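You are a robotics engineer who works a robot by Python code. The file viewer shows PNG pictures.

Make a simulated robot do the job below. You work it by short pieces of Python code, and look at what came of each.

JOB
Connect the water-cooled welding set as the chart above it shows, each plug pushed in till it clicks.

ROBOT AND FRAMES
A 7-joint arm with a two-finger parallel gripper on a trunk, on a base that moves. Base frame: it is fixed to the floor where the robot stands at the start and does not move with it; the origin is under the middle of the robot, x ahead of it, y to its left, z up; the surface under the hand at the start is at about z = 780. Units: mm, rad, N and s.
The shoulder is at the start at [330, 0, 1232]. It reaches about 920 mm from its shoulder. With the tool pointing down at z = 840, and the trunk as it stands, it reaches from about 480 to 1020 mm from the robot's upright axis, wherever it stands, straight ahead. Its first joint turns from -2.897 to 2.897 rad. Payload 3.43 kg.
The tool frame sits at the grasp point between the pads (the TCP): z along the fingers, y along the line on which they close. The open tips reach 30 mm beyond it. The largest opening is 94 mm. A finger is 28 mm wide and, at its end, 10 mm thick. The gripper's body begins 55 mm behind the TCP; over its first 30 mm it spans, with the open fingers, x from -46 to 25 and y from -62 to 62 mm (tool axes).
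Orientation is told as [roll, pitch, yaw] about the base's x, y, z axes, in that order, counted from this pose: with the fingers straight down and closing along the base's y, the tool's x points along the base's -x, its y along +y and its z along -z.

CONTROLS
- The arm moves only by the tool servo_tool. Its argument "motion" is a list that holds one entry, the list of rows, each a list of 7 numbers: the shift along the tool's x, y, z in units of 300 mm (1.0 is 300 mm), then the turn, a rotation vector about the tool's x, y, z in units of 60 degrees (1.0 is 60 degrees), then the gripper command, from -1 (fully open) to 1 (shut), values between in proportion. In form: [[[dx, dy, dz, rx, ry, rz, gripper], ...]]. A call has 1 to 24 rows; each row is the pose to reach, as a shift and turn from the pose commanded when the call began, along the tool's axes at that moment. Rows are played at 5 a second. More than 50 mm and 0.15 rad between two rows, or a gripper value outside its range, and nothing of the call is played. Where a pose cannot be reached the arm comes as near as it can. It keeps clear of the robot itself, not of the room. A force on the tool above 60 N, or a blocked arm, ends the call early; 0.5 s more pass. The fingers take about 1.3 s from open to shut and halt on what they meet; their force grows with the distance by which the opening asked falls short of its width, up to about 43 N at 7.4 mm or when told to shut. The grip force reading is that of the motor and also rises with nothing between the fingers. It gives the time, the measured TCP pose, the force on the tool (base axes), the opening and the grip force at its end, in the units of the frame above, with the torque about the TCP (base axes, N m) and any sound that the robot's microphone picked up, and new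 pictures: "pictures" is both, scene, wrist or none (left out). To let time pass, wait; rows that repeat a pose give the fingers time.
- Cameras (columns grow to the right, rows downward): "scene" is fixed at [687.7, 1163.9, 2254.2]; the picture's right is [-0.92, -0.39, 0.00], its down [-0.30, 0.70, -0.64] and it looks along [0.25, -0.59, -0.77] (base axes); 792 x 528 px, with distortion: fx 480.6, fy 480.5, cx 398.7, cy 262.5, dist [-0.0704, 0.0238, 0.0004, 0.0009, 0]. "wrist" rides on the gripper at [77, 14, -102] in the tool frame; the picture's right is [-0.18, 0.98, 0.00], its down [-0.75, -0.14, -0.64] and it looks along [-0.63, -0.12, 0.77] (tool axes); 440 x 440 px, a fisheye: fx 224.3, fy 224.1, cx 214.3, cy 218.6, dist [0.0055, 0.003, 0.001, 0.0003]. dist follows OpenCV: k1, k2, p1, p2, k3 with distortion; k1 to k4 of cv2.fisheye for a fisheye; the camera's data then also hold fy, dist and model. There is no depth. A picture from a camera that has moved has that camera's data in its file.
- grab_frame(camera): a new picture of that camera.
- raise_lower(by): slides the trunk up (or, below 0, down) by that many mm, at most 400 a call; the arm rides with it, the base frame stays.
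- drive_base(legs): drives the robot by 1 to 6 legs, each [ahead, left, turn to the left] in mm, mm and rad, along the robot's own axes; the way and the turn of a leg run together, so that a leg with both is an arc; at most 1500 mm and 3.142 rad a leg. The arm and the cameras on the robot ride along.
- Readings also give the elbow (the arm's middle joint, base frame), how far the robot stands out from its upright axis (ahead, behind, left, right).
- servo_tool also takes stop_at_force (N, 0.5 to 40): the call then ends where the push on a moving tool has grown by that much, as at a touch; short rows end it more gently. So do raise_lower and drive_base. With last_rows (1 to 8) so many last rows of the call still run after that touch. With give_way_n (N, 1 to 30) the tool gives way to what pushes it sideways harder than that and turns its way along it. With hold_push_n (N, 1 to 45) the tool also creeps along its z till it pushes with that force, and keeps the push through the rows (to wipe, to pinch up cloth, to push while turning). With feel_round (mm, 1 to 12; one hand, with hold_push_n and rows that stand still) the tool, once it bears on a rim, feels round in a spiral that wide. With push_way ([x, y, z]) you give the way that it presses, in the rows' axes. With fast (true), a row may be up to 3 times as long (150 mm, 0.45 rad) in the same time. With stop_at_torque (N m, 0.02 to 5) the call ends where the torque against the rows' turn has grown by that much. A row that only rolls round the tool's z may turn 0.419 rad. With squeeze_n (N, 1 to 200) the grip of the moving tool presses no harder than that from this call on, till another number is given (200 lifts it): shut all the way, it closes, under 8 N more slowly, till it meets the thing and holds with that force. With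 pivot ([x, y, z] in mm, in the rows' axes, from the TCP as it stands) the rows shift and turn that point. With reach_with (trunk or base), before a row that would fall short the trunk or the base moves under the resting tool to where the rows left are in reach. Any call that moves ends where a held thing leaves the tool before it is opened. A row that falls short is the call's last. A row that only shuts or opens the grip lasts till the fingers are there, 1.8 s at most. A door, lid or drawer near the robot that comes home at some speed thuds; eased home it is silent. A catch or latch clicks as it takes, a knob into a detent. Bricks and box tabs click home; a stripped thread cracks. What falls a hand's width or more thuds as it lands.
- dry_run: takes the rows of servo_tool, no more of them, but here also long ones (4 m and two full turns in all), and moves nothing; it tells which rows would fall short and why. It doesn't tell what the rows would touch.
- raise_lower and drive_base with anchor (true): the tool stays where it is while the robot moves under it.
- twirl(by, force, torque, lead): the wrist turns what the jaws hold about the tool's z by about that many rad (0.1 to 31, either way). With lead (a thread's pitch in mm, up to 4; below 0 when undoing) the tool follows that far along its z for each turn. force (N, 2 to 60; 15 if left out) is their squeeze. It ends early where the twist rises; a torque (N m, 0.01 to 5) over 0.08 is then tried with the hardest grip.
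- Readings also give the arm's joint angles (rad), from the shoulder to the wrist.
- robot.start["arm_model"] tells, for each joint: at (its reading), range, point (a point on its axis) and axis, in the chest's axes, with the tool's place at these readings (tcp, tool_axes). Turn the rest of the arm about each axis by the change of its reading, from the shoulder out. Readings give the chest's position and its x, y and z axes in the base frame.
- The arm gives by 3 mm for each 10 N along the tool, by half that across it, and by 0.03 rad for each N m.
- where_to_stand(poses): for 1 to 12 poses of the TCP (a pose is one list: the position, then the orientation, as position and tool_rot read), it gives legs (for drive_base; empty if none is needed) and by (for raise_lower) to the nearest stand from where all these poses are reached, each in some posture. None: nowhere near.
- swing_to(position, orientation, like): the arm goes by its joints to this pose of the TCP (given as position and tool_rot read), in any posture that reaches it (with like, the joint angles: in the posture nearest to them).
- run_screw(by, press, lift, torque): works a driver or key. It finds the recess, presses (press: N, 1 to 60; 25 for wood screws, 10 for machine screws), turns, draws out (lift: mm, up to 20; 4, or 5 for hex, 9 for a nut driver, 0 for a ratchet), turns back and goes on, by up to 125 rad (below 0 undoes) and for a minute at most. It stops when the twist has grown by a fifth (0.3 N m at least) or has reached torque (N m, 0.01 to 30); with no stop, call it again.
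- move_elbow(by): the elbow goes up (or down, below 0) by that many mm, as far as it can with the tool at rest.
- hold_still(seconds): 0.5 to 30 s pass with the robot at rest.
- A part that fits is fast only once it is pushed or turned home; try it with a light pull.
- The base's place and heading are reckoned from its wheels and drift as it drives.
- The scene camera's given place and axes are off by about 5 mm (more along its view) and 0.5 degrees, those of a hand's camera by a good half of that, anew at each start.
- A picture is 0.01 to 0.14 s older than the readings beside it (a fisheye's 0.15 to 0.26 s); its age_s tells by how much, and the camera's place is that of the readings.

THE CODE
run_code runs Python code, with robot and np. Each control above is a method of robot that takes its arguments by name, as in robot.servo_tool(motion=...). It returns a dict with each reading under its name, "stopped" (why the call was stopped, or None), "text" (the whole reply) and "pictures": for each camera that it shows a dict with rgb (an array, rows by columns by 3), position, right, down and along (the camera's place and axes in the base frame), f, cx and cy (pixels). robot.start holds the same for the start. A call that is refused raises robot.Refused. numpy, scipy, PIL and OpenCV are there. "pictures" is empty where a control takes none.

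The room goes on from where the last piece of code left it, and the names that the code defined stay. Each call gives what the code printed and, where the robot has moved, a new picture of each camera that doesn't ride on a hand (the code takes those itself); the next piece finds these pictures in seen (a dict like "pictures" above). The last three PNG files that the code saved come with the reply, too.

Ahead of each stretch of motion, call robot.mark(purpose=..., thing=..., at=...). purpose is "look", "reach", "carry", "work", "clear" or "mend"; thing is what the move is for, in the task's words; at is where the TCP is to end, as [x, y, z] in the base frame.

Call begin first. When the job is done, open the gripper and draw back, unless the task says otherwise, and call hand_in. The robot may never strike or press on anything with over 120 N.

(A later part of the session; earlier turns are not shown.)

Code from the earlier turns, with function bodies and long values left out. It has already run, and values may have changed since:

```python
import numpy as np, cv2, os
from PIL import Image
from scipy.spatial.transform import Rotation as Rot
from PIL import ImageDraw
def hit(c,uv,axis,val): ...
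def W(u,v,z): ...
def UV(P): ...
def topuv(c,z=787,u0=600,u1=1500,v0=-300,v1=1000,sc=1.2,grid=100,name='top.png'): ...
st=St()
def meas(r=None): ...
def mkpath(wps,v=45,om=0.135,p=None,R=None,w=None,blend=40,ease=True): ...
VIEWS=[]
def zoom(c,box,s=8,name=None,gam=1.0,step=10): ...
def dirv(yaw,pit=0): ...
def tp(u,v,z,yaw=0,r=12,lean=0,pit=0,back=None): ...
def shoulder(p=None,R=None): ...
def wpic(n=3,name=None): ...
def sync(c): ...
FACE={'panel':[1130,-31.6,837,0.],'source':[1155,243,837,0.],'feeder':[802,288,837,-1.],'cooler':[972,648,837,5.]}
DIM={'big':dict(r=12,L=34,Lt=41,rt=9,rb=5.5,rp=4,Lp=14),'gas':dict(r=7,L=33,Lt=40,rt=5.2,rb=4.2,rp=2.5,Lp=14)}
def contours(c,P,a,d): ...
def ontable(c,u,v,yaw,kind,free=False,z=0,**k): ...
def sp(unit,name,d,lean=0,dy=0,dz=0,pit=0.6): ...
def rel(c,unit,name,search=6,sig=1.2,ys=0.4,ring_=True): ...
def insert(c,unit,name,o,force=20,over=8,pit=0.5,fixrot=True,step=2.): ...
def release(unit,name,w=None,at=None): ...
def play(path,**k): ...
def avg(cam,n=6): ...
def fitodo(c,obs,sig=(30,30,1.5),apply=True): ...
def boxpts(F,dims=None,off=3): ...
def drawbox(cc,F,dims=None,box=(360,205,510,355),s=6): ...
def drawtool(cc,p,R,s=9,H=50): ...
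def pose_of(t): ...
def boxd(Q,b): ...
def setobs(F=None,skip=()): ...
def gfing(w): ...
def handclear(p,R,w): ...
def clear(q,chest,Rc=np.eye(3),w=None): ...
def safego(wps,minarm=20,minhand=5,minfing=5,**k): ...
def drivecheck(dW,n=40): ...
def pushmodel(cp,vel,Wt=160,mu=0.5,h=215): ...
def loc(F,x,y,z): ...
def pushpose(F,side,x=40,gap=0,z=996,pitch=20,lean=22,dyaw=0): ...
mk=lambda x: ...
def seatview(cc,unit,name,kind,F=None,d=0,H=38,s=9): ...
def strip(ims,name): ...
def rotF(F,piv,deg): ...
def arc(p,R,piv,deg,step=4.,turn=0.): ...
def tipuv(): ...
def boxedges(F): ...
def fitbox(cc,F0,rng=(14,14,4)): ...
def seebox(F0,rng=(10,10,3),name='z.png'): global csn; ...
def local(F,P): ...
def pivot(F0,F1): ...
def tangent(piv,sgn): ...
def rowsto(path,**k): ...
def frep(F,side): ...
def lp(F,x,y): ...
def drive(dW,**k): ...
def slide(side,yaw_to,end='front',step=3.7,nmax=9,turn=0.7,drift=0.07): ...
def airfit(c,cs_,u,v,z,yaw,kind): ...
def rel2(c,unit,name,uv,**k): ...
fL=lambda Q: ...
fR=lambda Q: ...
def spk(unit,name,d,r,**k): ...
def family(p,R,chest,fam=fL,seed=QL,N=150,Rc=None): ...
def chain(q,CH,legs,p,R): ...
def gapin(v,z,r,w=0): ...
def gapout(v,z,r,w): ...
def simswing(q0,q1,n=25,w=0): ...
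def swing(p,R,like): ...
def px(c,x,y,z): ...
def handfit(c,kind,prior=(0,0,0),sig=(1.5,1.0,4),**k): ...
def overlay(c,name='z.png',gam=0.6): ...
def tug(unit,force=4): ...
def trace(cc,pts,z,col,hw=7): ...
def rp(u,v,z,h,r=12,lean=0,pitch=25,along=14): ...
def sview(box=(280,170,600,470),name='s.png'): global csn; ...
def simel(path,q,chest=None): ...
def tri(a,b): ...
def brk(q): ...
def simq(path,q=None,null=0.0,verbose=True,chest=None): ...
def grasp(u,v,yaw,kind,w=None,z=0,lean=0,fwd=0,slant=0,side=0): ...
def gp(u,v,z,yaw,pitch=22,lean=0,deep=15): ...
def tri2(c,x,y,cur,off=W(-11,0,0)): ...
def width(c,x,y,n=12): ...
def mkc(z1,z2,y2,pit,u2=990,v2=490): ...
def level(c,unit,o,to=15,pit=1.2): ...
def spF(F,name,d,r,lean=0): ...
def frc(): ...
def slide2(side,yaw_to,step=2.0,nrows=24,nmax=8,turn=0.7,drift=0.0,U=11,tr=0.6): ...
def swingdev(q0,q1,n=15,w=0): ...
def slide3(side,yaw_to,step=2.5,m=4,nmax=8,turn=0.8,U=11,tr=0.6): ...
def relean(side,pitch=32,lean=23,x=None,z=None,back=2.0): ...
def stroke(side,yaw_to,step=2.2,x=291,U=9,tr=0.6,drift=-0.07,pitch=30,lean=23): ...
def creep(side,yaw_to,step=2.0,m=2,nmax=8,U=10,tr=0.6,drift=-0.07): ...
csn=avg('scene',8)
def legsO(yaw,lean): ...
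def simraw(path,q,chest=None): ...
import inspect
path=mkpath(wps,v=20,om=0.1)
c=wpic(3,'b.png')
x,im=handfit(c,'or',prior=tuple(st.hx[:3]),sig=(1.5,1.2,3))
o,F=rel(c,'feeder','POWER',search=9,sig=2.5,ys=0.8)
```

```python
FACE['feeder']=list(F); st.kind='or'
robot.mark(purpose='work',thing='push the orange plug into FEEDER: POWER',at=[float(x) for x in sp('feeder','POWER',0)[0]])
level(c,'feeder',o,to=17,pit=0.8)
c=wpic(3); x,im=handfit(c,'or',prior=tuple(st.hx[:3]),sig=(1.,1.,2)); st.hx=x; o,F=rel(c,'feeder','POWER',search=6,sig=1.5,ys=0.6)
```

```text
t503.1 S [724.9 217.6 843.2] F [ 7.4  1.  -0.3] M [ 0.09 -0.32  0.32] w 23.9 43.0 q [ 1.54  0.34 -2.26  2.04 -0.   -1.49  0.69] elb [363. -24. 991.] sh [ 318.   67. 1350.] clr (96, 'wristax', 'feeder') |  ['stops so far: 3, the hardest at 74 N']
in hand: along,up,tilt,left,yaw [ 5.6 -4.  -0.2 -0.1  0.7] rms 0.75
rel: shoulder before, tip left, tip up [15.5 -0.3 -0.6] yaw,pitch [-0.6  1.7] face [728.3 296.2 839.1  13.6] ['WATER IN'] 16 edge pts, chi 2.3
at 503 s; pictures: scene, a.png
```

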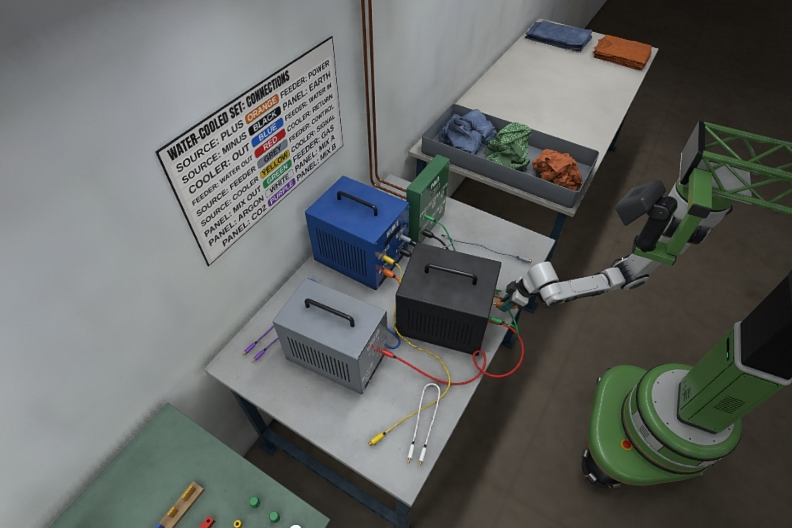

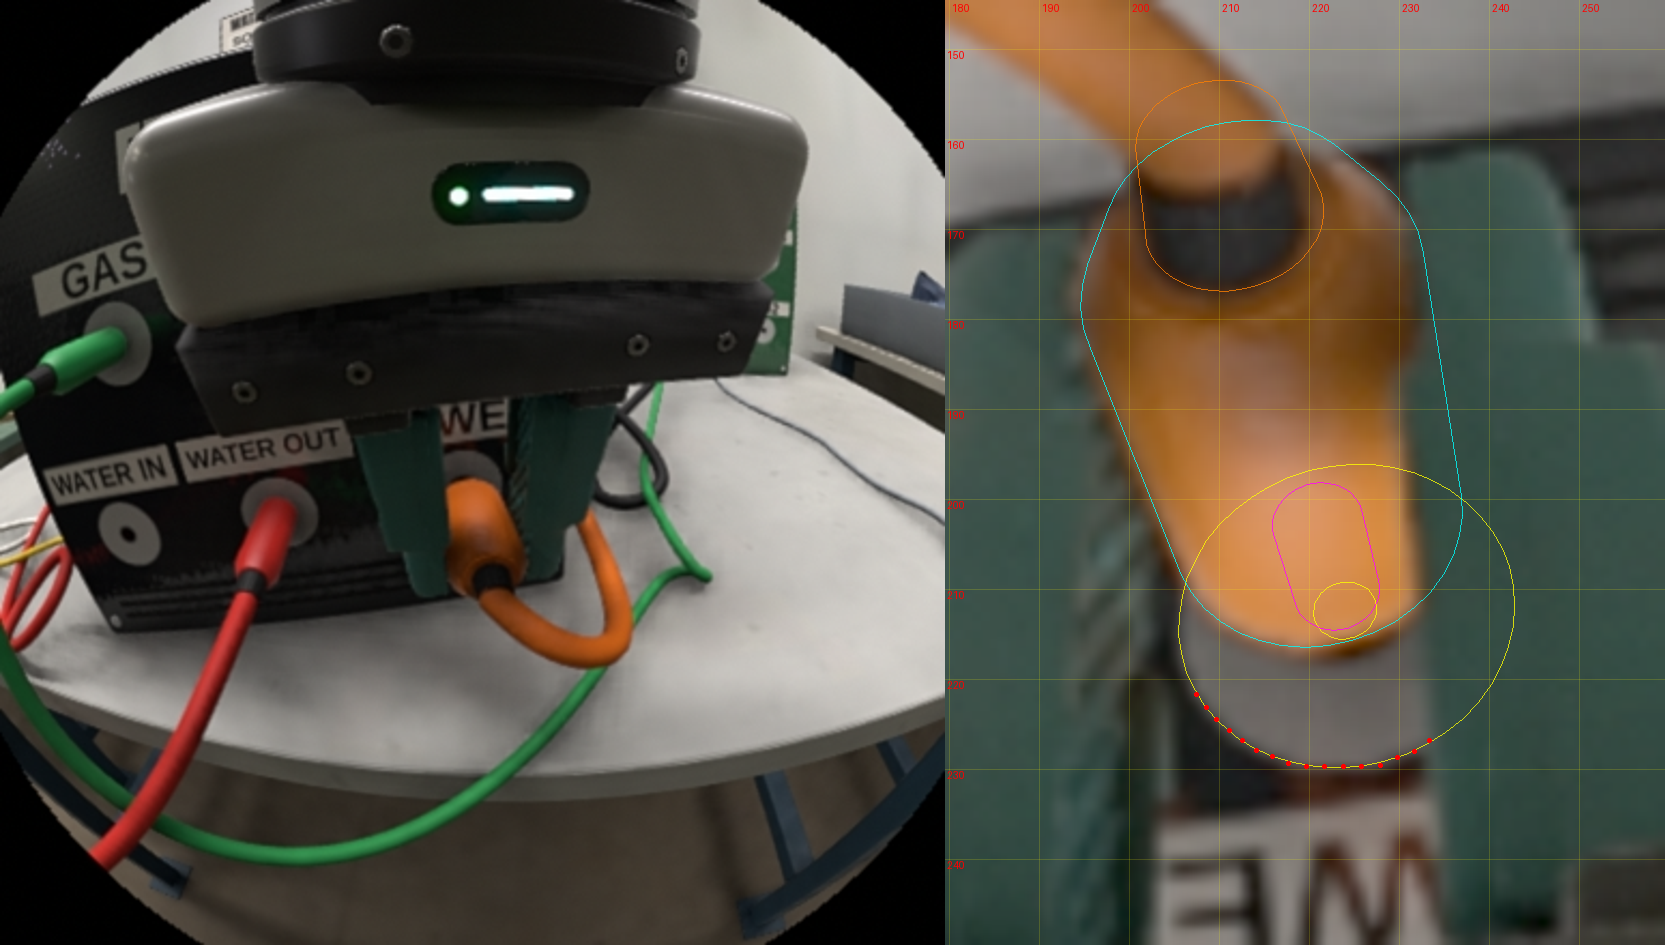

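```python
FACE['feeder']=list(F)
r=insert(c,'feeder','POWER',o,force=24,over=8,fixrot=False)
print(r['text'][-300:])
c=wpic(3); o2,F2=rel(c,'feeder','POWER',search=6,sig=2,ys=0.6)
```

```text
t506.5 S [742.8 222.5 842.5] F [-20.4  -8.6   3.5] M [0.   0.14 0.33] w 23.8 42.6 q [ 1.46  0.23 -2.09  1.98  0.   -1.52  0.56] elb [364.   9. 983.] sh [ 318.   66. 1350.] clr (72, 'wristax', 'feeder') |  ['heard: snap', 'stops so far: 3, the hardest at 74 N']
SNAP
1]
trunk travel left (down, up): [-544.0, 66.0]
robot x, y, heading: [7.0, 15.9, 0.008]
stands out: [766.0, 451.0, 335.0, 344.0]
chest position: [332.8, 17.4, 1349.9]
chest axes: [[1.0, 0.0069, 0.0005], [-0.0069, 1.0, 0.0001], [-0.0005, -0.0001, 1.0]]
heard: snap
stops so far: 3, the hardest at 74 N
rel: shoulder before, tip left, tip up [-2.6 -0.3 -0.4] yaw,pitch [-0.   0.1] face [728.4 296.4 839.5  13.6] ['WATER IN'] 0 edge pts, chi 0.0
at 507 s; pictures: scene, a.png
```

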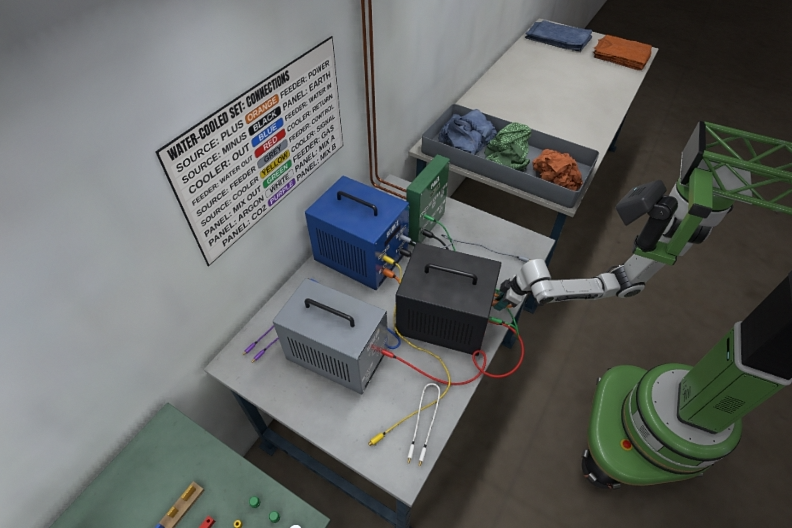

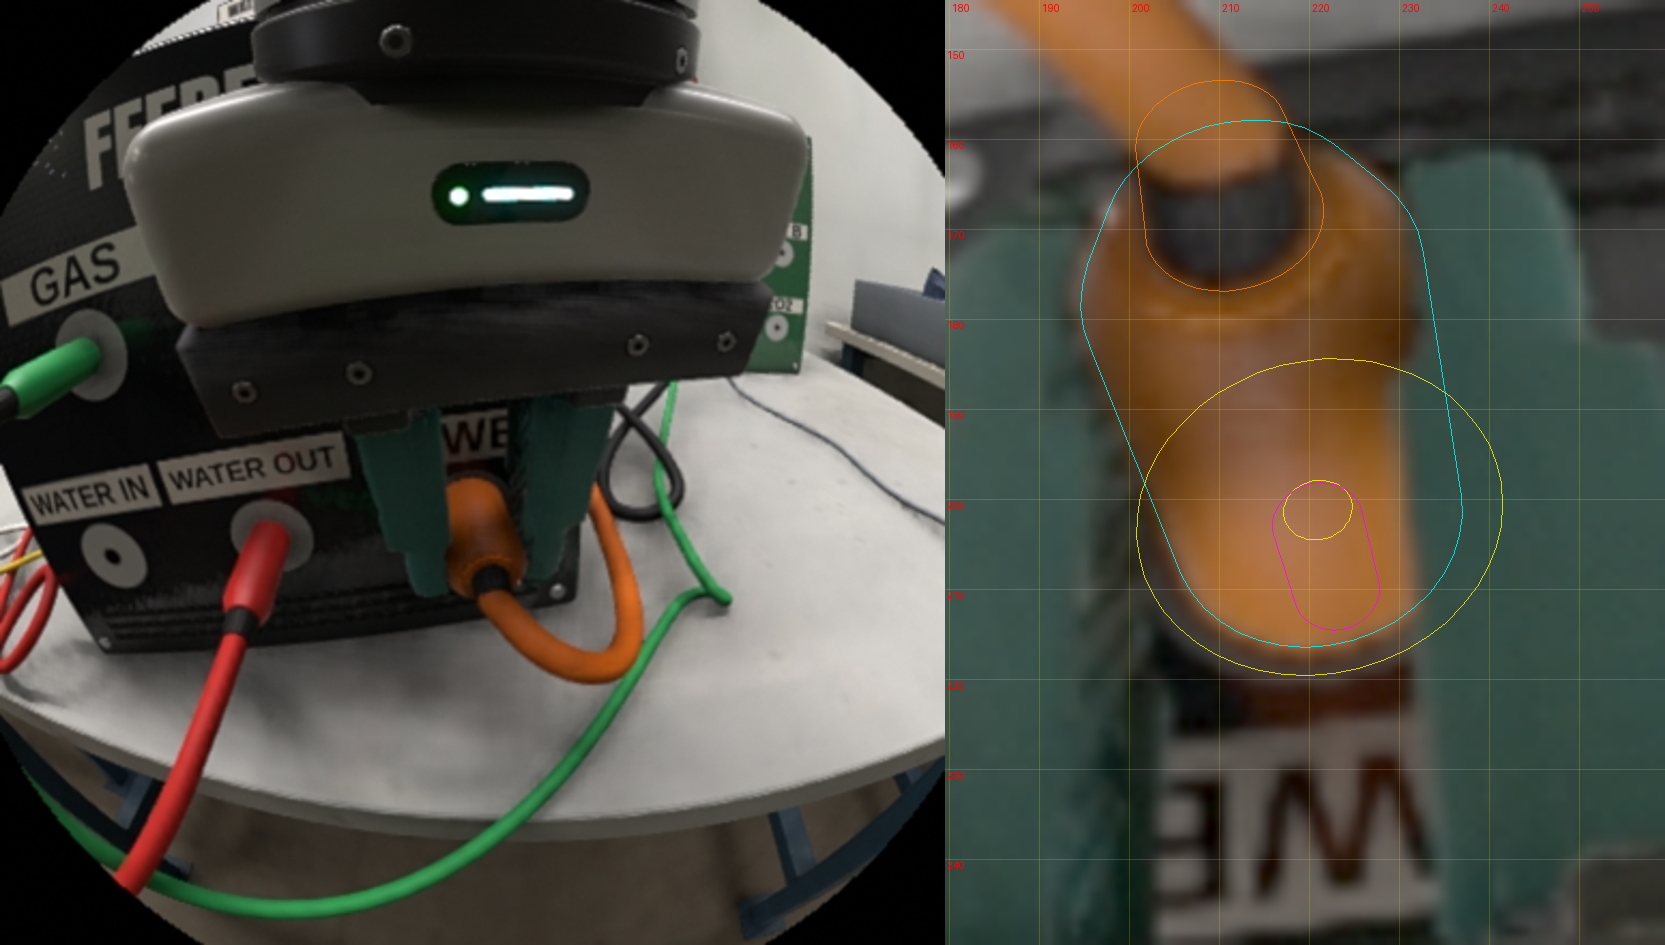

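```python
f=tug('feeder',force=9)
if f>9:
    release('feeder','POWER',w=44); st.hx=np.zeros(5); st.held=0
    c=wpic(3,'a.png')
setobs()
```

```text
t507.4 S [738.8 222.3 842.7] F [14.   5.9 -1.4] M [ 0.1  -0.39  0.4 ] w 23.8 42.6 q [ 1.5   0.28 -2.16  2.    0.   -1.49  0.62] elb [365. -10. 987.] sh [ 319.   67. 1349.] clr (79, 'wristax', 'feeder') |  ['mean force: [14.47, 3.96, -0.84]', 'stops so far: 3, the hardest at 74 N']
   pull 14.8 N, hand moved 4.4
t509.6 S [738.5 222.7 841.7] F [-0.9  0.2  0.5] M [-0.03  0.01  0.03] w 43.7 0.0 q [ 1.49  0.26 -2.14  1.99 -0.01 -1.52  0.61] elb [366.  -1. 986.] sh [ 321.   66. 1350.] clr (75, 'wristax', 'feeder') |  ['mean force: [0.62, 0.15, -0.41]', 'stops so far: 3, the hardest at 74 N']
at 510 s; pictures: scene, a.png
```

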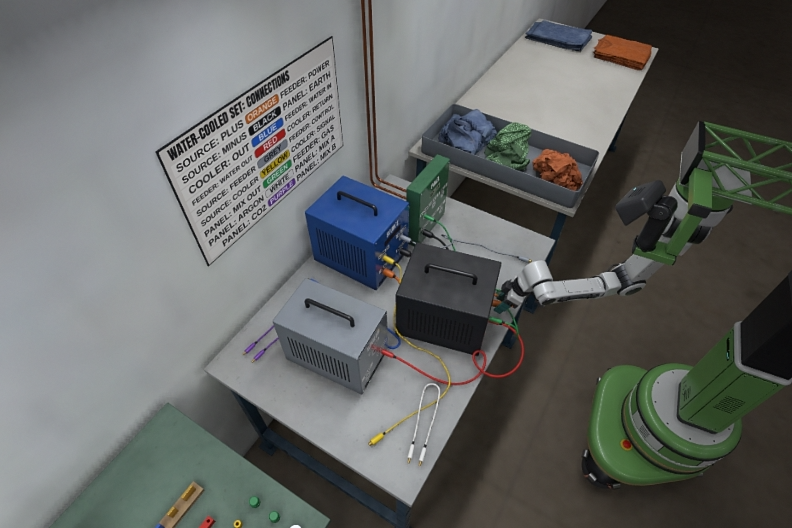

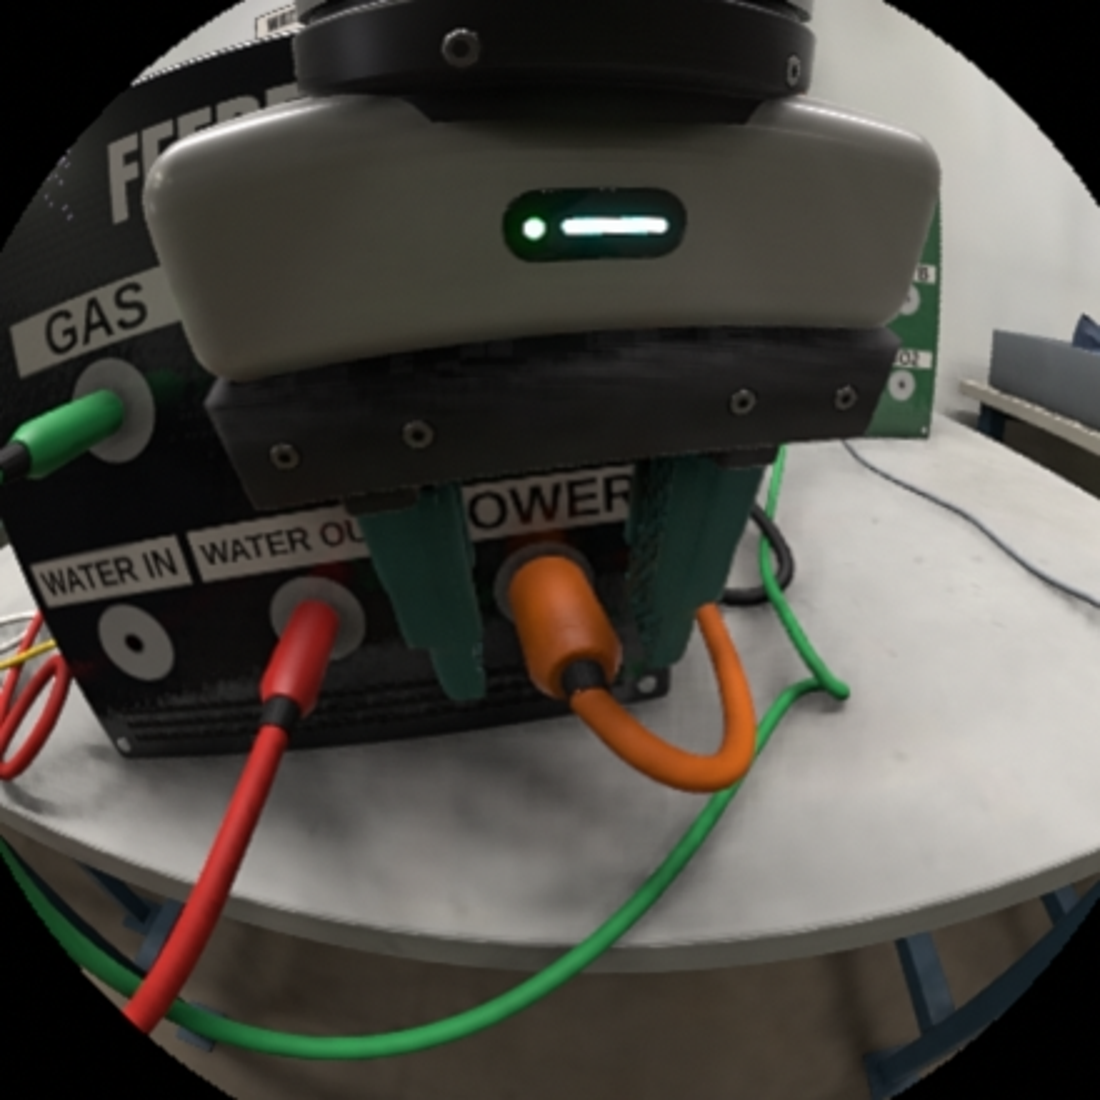

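```python
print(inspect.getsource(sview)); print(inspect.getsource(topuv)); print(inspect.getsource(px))
cs=sview()
im=zoom(cs,(400,190,560,340),7,gam=0.8); im.save('a.png')
```

```text
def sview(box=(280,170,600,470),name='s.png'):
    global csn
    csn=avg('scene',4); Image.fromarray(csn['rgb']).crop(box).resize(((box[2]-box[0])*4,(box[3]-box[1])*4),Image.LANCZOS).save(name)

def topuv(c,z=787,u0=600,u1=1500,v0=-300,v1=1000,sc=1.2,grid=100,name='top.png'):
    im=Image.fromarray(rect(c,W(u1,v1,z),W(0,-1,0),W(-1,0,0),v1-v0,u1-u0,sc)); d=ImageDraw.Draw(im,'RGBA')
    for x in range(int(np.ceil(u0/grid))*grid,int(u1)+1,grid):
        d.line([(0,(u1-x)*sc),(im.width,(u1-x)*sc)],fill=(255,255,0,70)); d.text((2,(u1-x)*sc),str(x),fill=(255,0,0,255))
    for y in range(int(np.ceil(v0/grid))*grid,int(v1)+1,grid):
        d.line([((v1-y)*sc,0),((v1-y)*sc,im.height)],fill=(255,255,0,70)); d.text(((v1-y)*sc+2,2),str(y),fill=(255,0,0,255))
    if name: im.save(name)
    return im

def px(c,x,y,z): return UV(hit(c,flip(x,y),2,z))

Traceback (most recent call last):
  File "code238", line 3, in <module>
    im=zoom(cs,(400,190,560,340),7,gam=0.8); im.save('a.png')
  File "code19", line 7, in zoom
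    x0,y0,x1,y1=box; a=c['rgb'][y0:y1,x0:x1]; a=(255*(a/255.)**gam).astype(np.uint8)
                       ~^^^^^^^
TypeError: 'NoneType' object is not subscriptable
at 510 s; pictures: s.png
```

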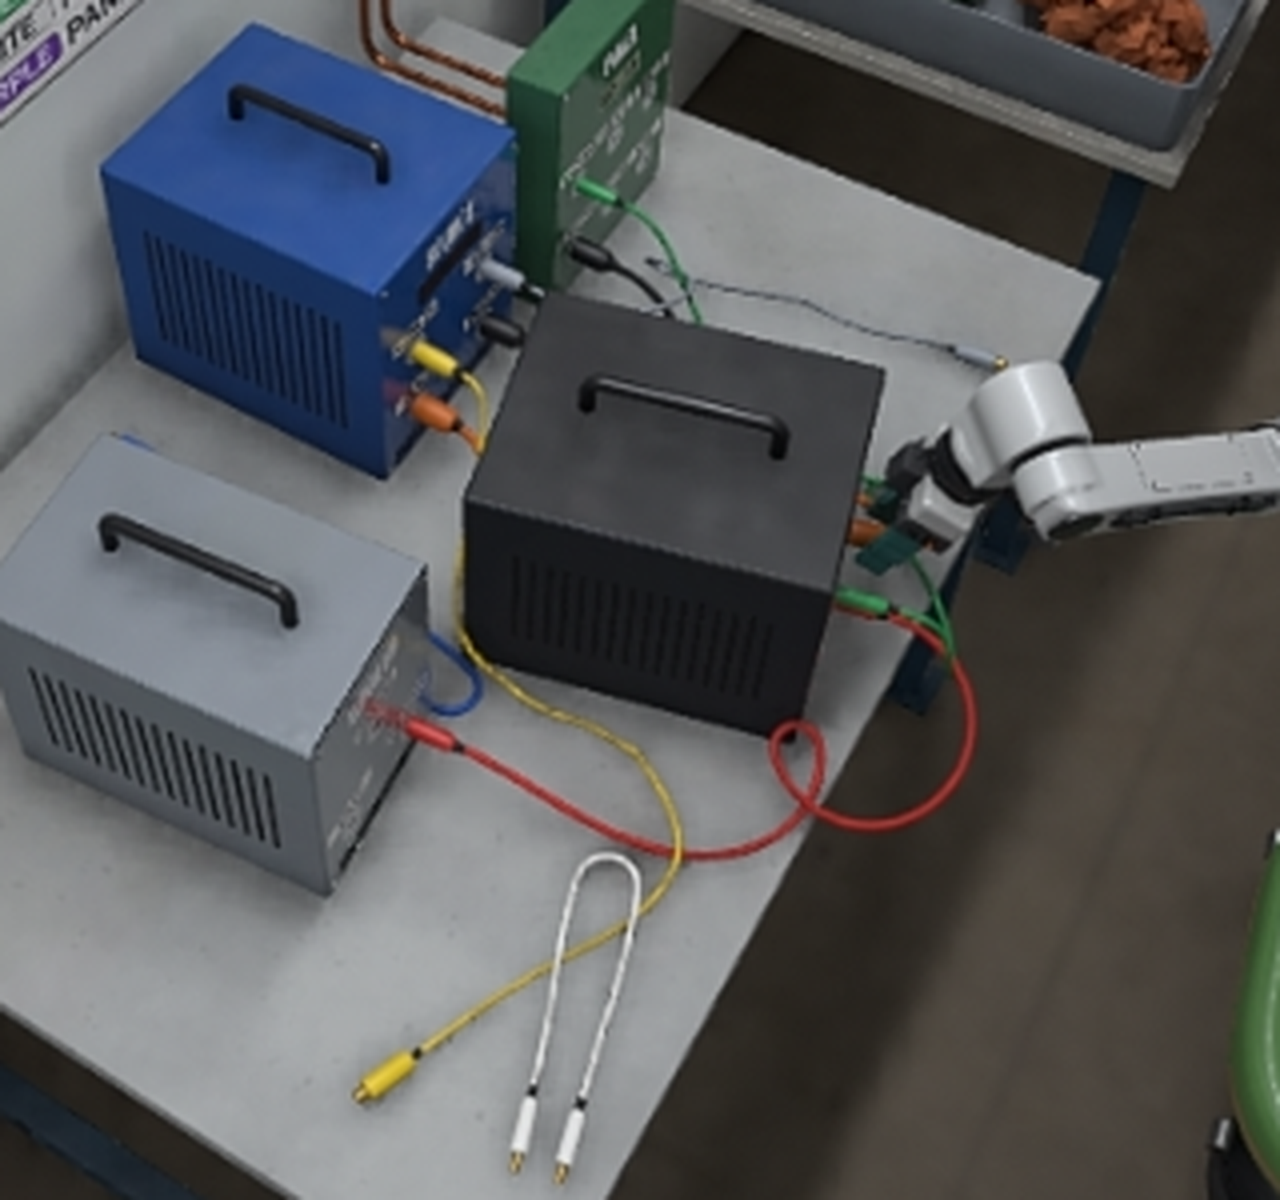

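```python
cw=VIEWS[-5]
a=Image.fromarray(cw['rgb'][::-1,::-1]).crop((340,100,440,280)).resize((600,1080),Image.BICUBIC)
b=zoom(csn,(415,205,485,265),15,gam=0.9)
strip([a,b],'a.png')
print(UV(hit(csn,np.array([528.5,260.3]),2,789)),UV(hit(csn,np.array([518,257.3]),2,789)))
```

```text
[714.91398873 -79.20621713 789.        ] [757.23513675 -71.94015641 789.        ]
at 510 s; pictures: a.png
```

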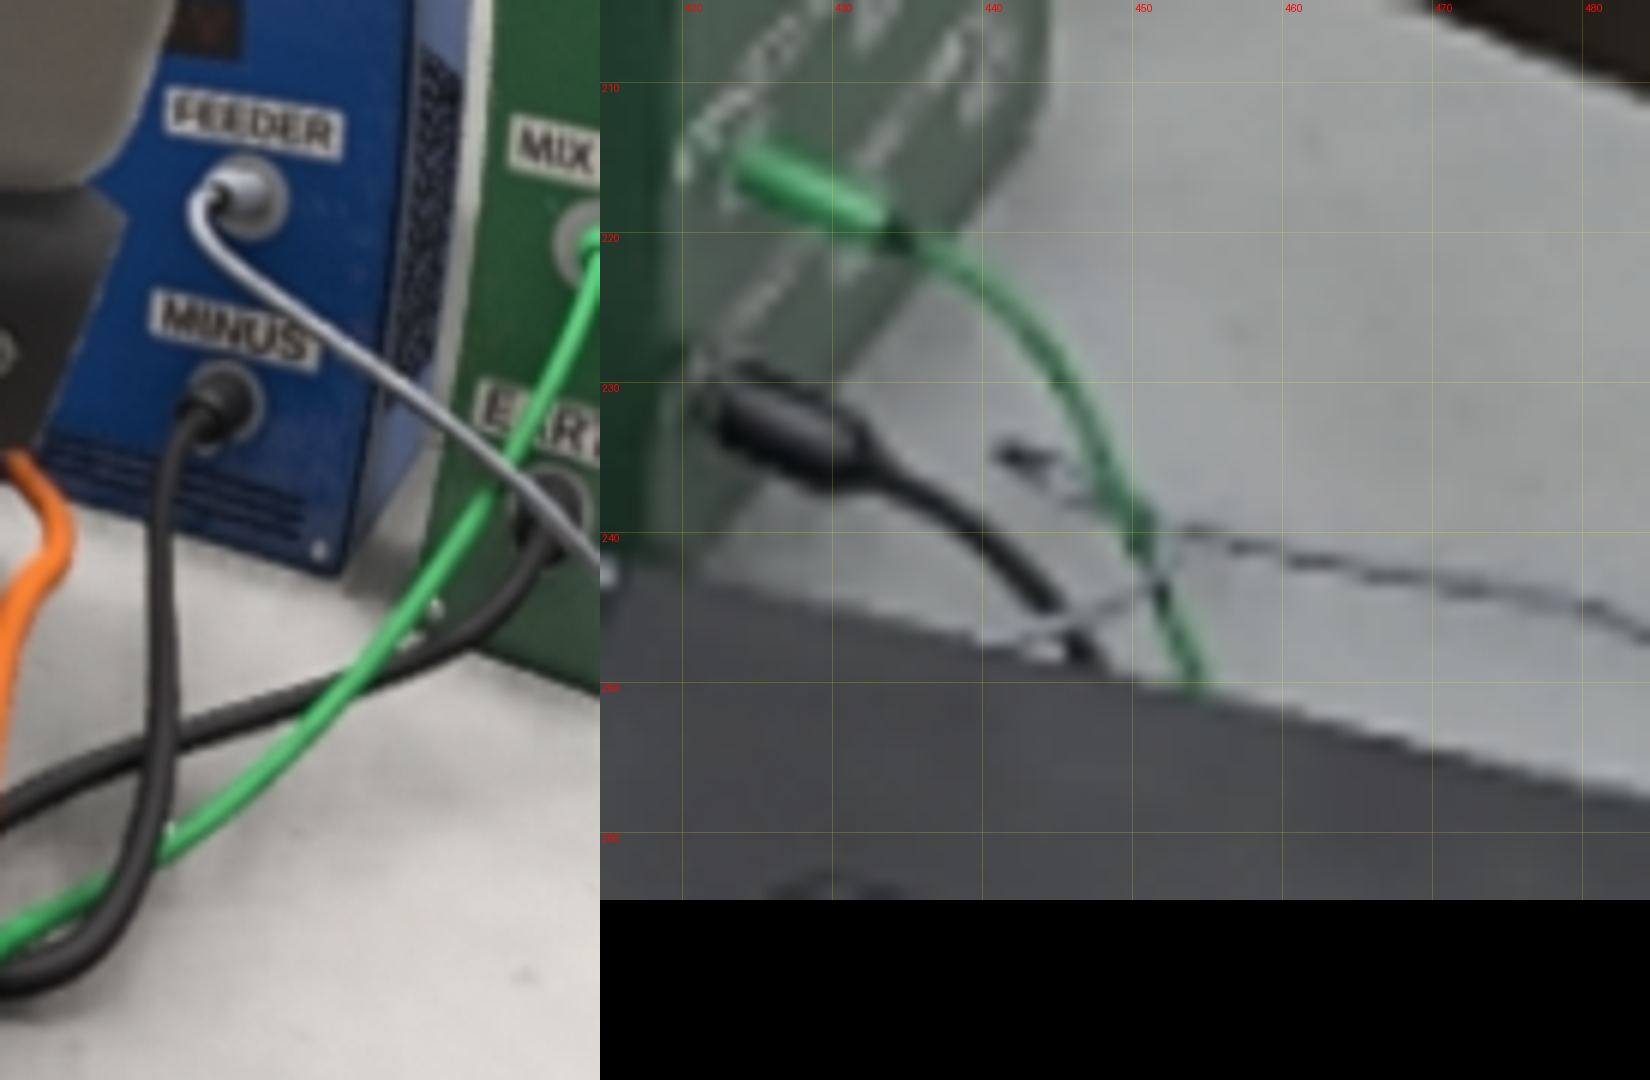

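```python
st.rad=9; st.kind='sig'; a=dirv(FACE['feeder'][3])
wps=[(st.p-a*22+[0,0,55],st.R,44),(*tp(690,110,905,75,9),36),(*tp(700,0,880,140,9),32),(*tp(720,-78,850,190,9),30)]
path=mkpath(wps,v=40,om=0.14); q1=simq(path)
p2=mkpath([(*tp(715,-79,788,190,9),30)],p=path[-1][0],R=path[-1][1]); q2=simq(p2,q=q1)
st.hx=np.array([1.4,.4,1.3,0,0])
w3=[(*tp(712,-70,860,185,9),0),(*tp(690,40,915,120,9),0),(*tp(690,180,925,50,9),0),(*sp('feeder','CONTROL',22),0)]
p3=mkpath(w3,p=p2[-1][0],R=p2[-1][1],v=40,om=0.14); q3=simq(p3,q=q2); st.hx=np.zeros(5)
```

```text
25 rows; end q [ 1.09  1.23 -1.98  1.6   1.41 -1.51 -2.58] elb [ 546. -197. 1213.] arm (91, 'feeder', 'wristax', 0) hand (24, 'feeder', 'body', 0) fing (8, 'pPOWER', 0) margin (0.26, 'j4', 6) err 0.0
2 rows; end q [ 1.05  1.14 -2.04  1.45  1.35 -1.43 -2.64] elb [ 547. -176. 1179.] arm (145, 'feeder', 'fore', 1) hand (185, 'feeder', 'body', 0) fing (212, 'feeder', 0) margin (0.36, 'j7', 1) err 0.0
25 rows; end q [ 1.14  0.35 -1.91  2.2   0.09 -1.8   0.76] elb [412. -14. 998.] arm (127, 'feeder', 'wristax', 24) hand (30, 'feeder', 'body', 23) fing (30, 'feeder', 24) margin (0.19, 'j4', 18) err 0.0
at 510 s; pictures: none, as the robot has not moved
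```

```python
robot.mark(purpose='reach',thing='free plug of the grey lead',at=[float(x) for x in tp(715,-79,788,190,9)[0]])
r=play(path+[path[-1]])
c=wpic(3,'b.png'); x,im=ontable(c,715,-79,190,'sig'); im.save('a.png')
```

```text
t513.1 S [690.   69.4 896.6] F [-0.5  0.1  0.3] M [-0.01 -0.02 -0.01] w 34.5 0.1 q [ 1.47  1.03 -1.92  2.12  1.24 -1.34 -0.91] elb [ 424. -230. 1147.] sh [ 321.   66. 1350.] clr (185, 'fore', 'feeder') |  ['stops so far: 3, the hardest at 74 N']
t515.8 S [717.5 -79.4 850.3] F [-0.6  0.1  0.8] M [ 0.02  0.06 -0.01] w 29.4 0.0 q [ 1.1   1.23 -1.98  1.6   1.4  -1.52 -2.59] elb [ 541. -199. 1212.] sh [ 321.   66. 1350.] clr (158, 'fore', 'feeder') |  ['stops so far: 3, the hardest at 74 N']
on table [716.8 -83.3 195.5   7. ] rms 0.64
at 516 s; pictures: scene, b.png, a.png
```

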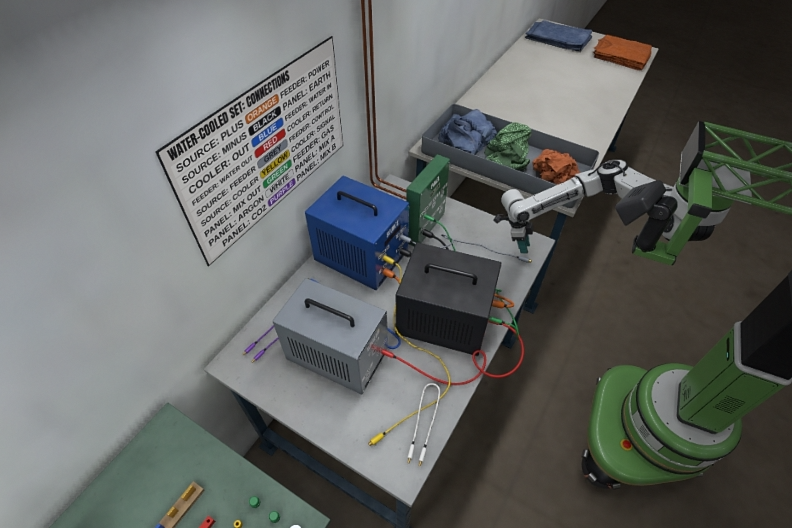

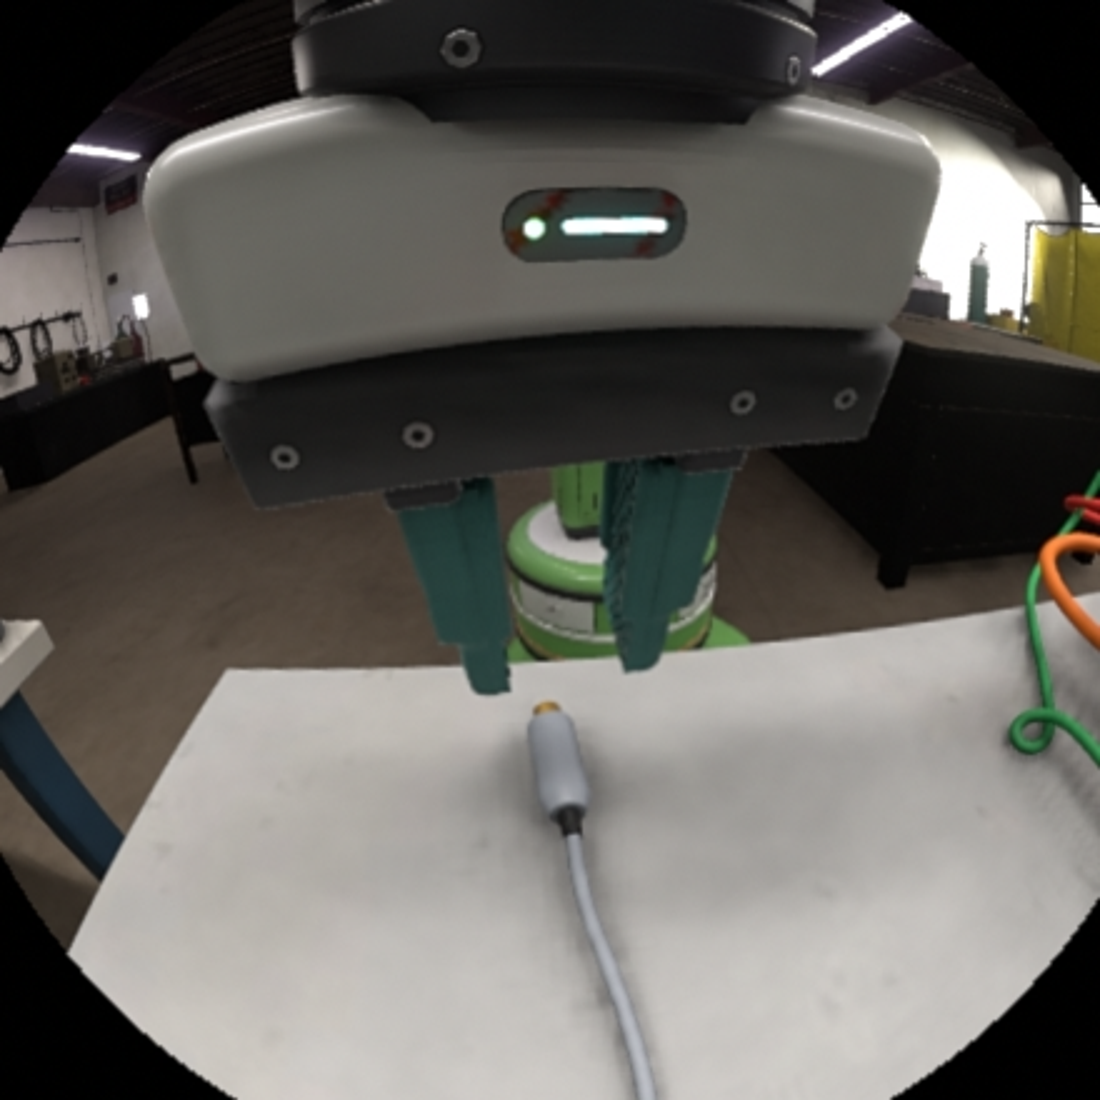

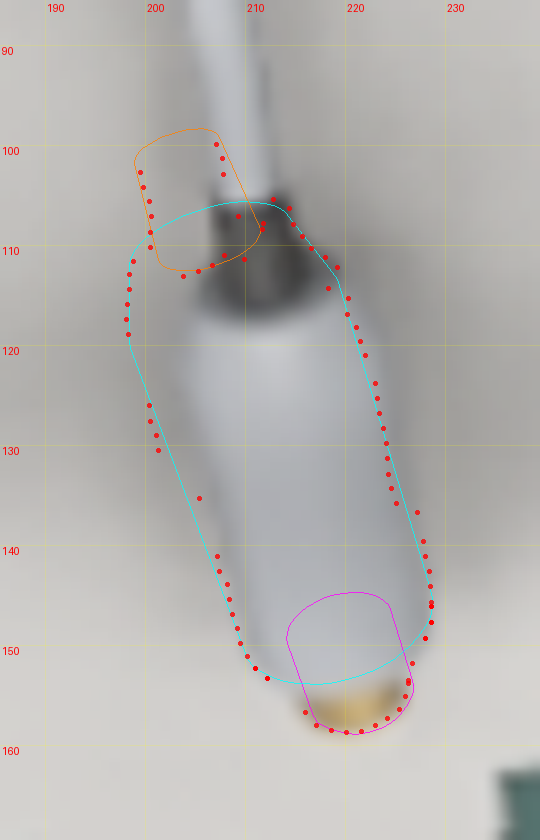

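```python
A=UV(hit(c,np.array([220.6,158.3]),2,789+4.6)); B=UV(hit(c,np.array([209.4,105.6]),2,789+4.0)); d=(A-B)[:2]; L=np.linalg.norm(d); d/=L
print(A,B,L,np.degrees(np.arctan2(d[1],d[0]))%360, 'shoulder from tip',A[:2]-10*d,'from boot',B[:2]+52*d)
S=(A[:2]-10*d); yw=np.degrees(np.arctan2(d[1],d[0]))%360
box=(190,85,240,170); im=zoom(c,box,10,gam=1.3); dr=ImageDraw.Draw(im,'RGBA')
for h,col in zip(contours(c,W(S[0],S[1],789),dirv(yw),DIM['sig']),[(255,0,255,200),(0,255,255,200),(255,128,0,200)]): dr.line([tuple(q) for q in (np.r_[h,h[:1]]-box[:2]+.5)*10],fill=col)
im.save('a.png')
```

```text
[703.38811809 -84.79682269 793.6       ] [763.96595887 -74.46031493 793.        ] 61.45338222294082 189.68322594342564 shoulder from tip [713.24564563 -83.11481474] from boot [712.70681565 -83.20675628]
at 516 s; pictures: a.png
```

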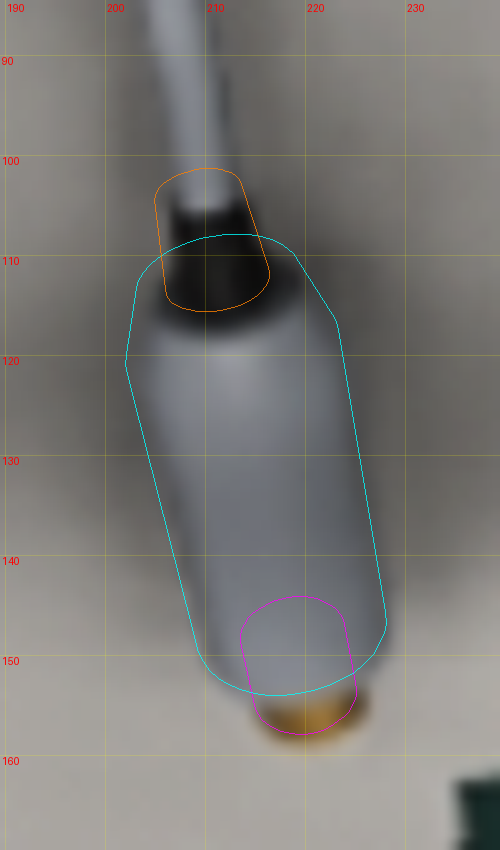

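```python
sync(c); c=grasp(713.0,-82.6,189.3,'sig')
```

```text
t516.7 S [714.2 -84.5 794.4] F [-0.   0.2 -0.7] M [ 0.02 -0.04 -0.01] w 29.4 0.1 q [ 1.07  1.14 -2.02  1.46  1.35 -1.45 -2.65] elb [ 542. -182. 1181.] sh [ 321.   66. 1350.] clr (153, 'fore', 'feeder') |  ['stops so far: 3, the hardest at 74 N']
t518.2 S [715.7 -84.2 787.6] F [-1.3  1.2  1.5] M [0.01 0.05 0.03] w 29.4 0.1 q [ 1.06  1.13 -2.02  1.44  1.34 -1.44 -2.65] elb [ 540. -178. 1174.] sh [ 321.   66. 1350.] clr (151, 'fore', 'feeder') | stopped in row 5: the force on the tool changed by as much as was asked; th ['stops so far: 3, the hardest at 74 N']
t519.5 S [715.8 -84.3 788.1] F [0.2 0.1 0.3] M [-0.01  0.07 -0.04] w 16.5 43.0 q [ 1.06  1.13 -2.02  1.44  1.34 -1.44 -2.65] elb [ 542. -175. 1178.] sh [ 321.   66. 1350.] clr (151, 'fore', 'feeder') |  ['mean force: [0.14, -0.27, 0.79]', 'stops so far: 3, the hardest at 74 N']
expected along, up 1.8 1.1
in hand: along,up,tilt,left,yaw [ 5.9  0.8  2.5 -0.1  0.5] rms 0.74
at 519 s; pictures: scene, w.png, a.png, h.png
```

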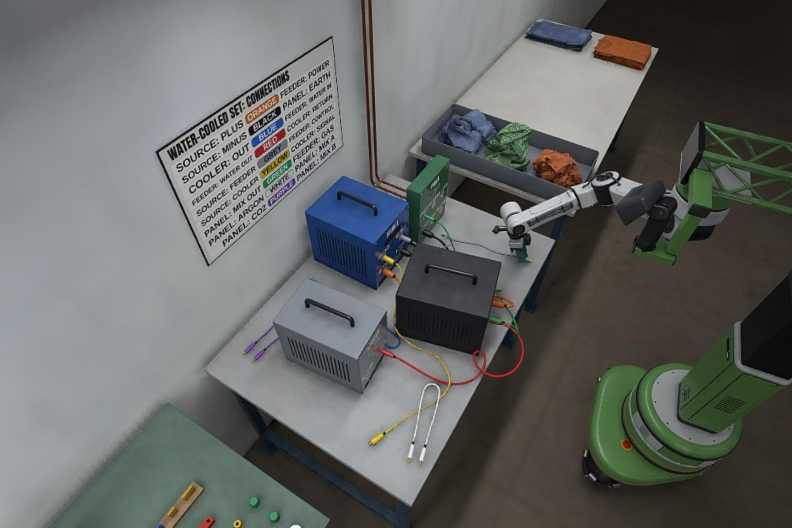

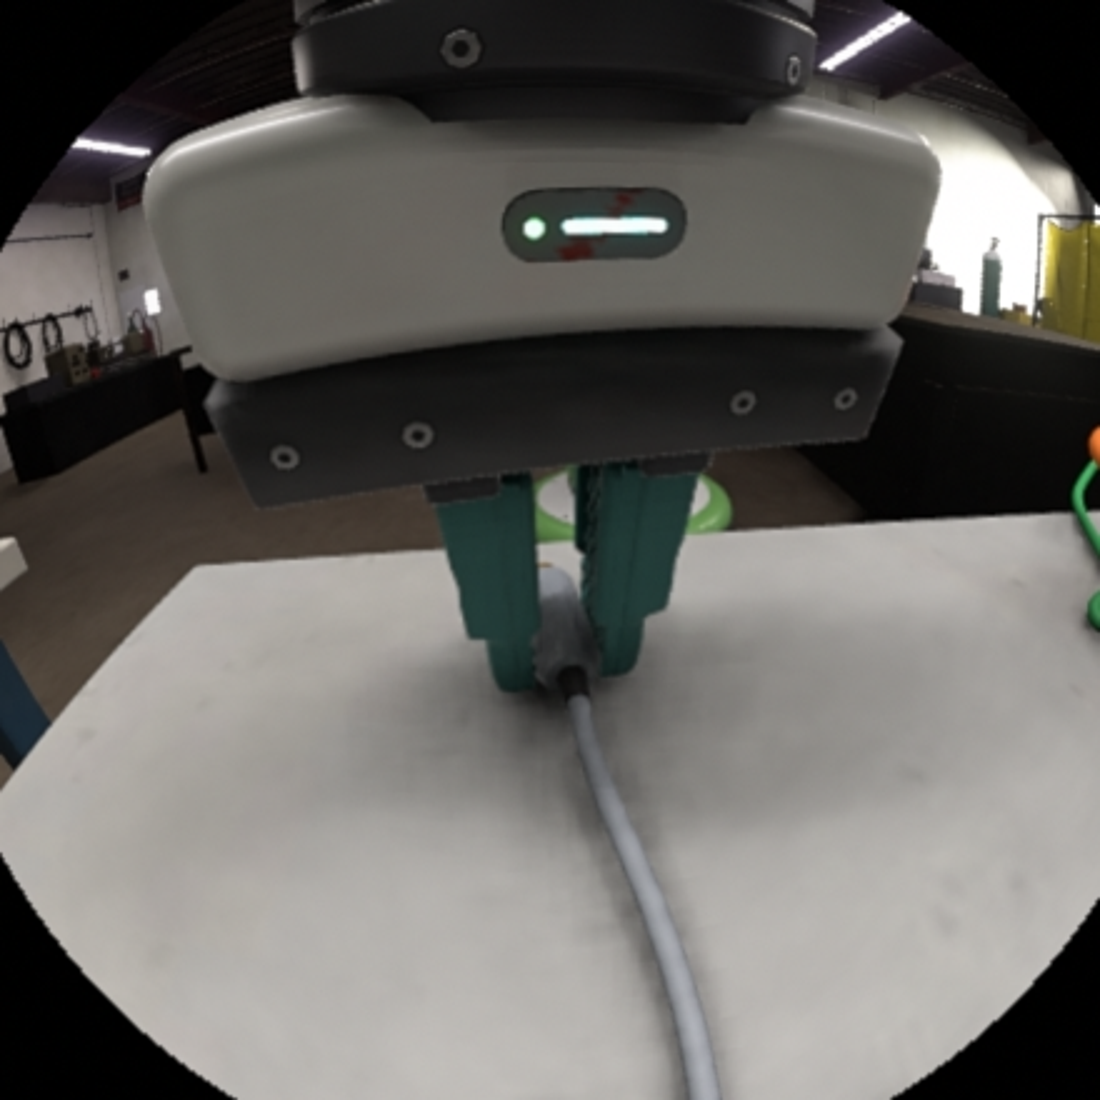

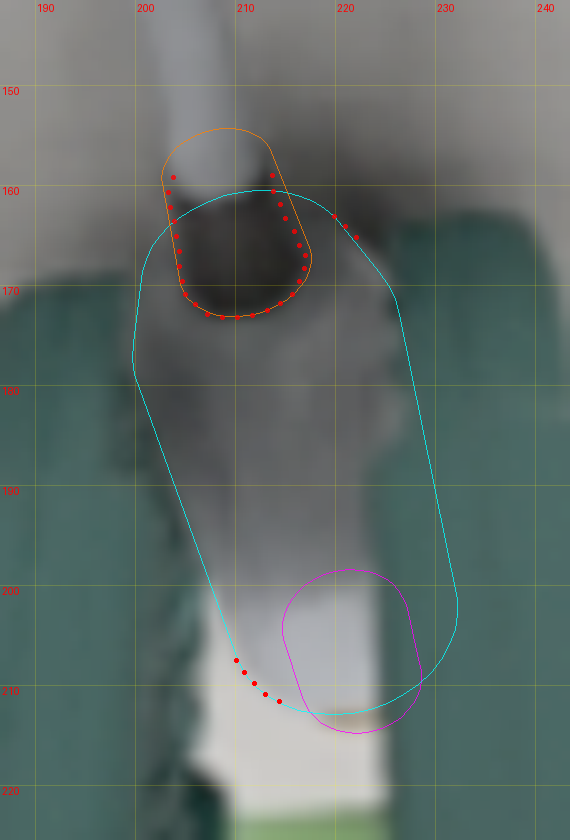

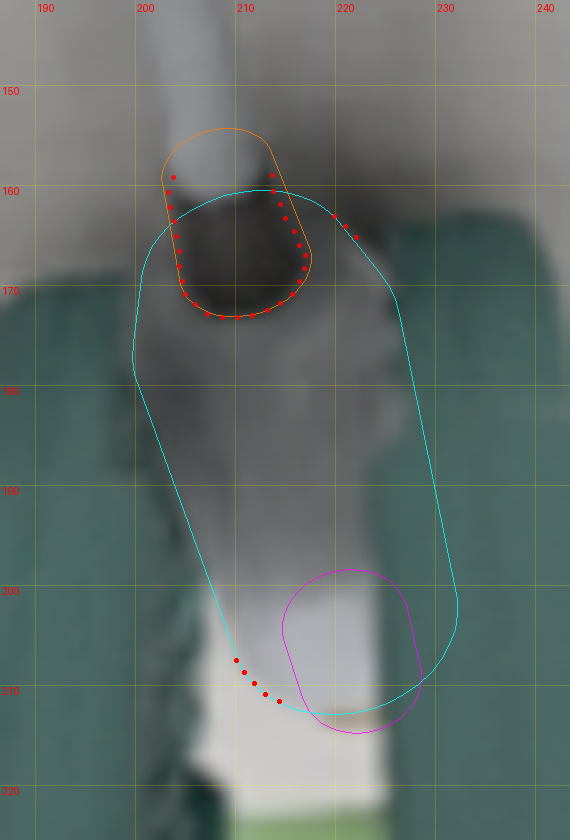

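```python
st.hx=np.array([5.3,0.9,2.0,0,0.3])
robot.mark(purpose='carry',thing='grey plug to FEEDER: CONTROL',at=[float(x) for x in sp('feeder','CONTROL',20)[0]])
w3=[(*tp(714,-76,850,186,9),0),(*tp(705,40,915,122,9),0),(*tp(692,180,926,52,9),0),(*sp('feeder','CONTROL',30),0),(*sp('feeder','CONTROL',20),0)]
path=mkpath(w3,v=40,om=0.14); simq(path); r=play(path+[path[-1]])
c=wpic(3); st.hx,im=handfit(c,'sig',prior=tuple(st.hx[:3]),sig=(1.5,0.6,2)); im.save('h.png'); o,F=rel(c,'feeder','CONTROL',search=7,sig=1.5,ys=0.6)
```

```text
25 rows; end q [ 1.14  0.34 -1.89  2.21  0.09 -1.81  0.75] elb [411. -10. 996.] arm (127, 'feeder', 'wristax', 24) hand (31, 'feeder', 'body', 24) fing (32, 'feeder', 24) margin (0.2, 'j4', 18) err 0.0
t522.4 S [699.8  87.8 916.6] F [-0.4 -0.  -1.4] M [ 0.   -0.03 -0.04] w 16.5 43.5 q [ 1.42  1.02 -1.86  2.13  1.25 -1.39 -0.87] elb [ 441. -223. 1146.] sh [ 320.   67. 1350.] clr (179, 'fore', 'feeder') |  ['stops so far: 3, the hardest at 74 N']
t525.6 S [712.8 241.4 916.9] F [ 0.5  0.4 -0.5] M [ 0.02 -0.01  0.01] w 16.5 43.1 q [ 1.17  0.32 -1.91  2.21  0.08 -1.81  0.73] elb [405.  -6. 996.] sh [ 319.   67. 1350.] clr (129, 'wristax', 'feeder') |  ['stops so far: 3, the hardest at 74 N']
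in hand: along,up,tilt,left,yaw [ 6.7  0.4  2.4 -0.   1. ] rms 0.72
rel: shoulder before, tip left, tip up [20.8  2.2 -2. ] yaw,pitch [-0.1  1.1] face [729.2 294.9 841.1  13.8] ['WATER IN'] 8 edge pts, chi 6.6
at 526 s; pictures: scene, h.png, a.png
```

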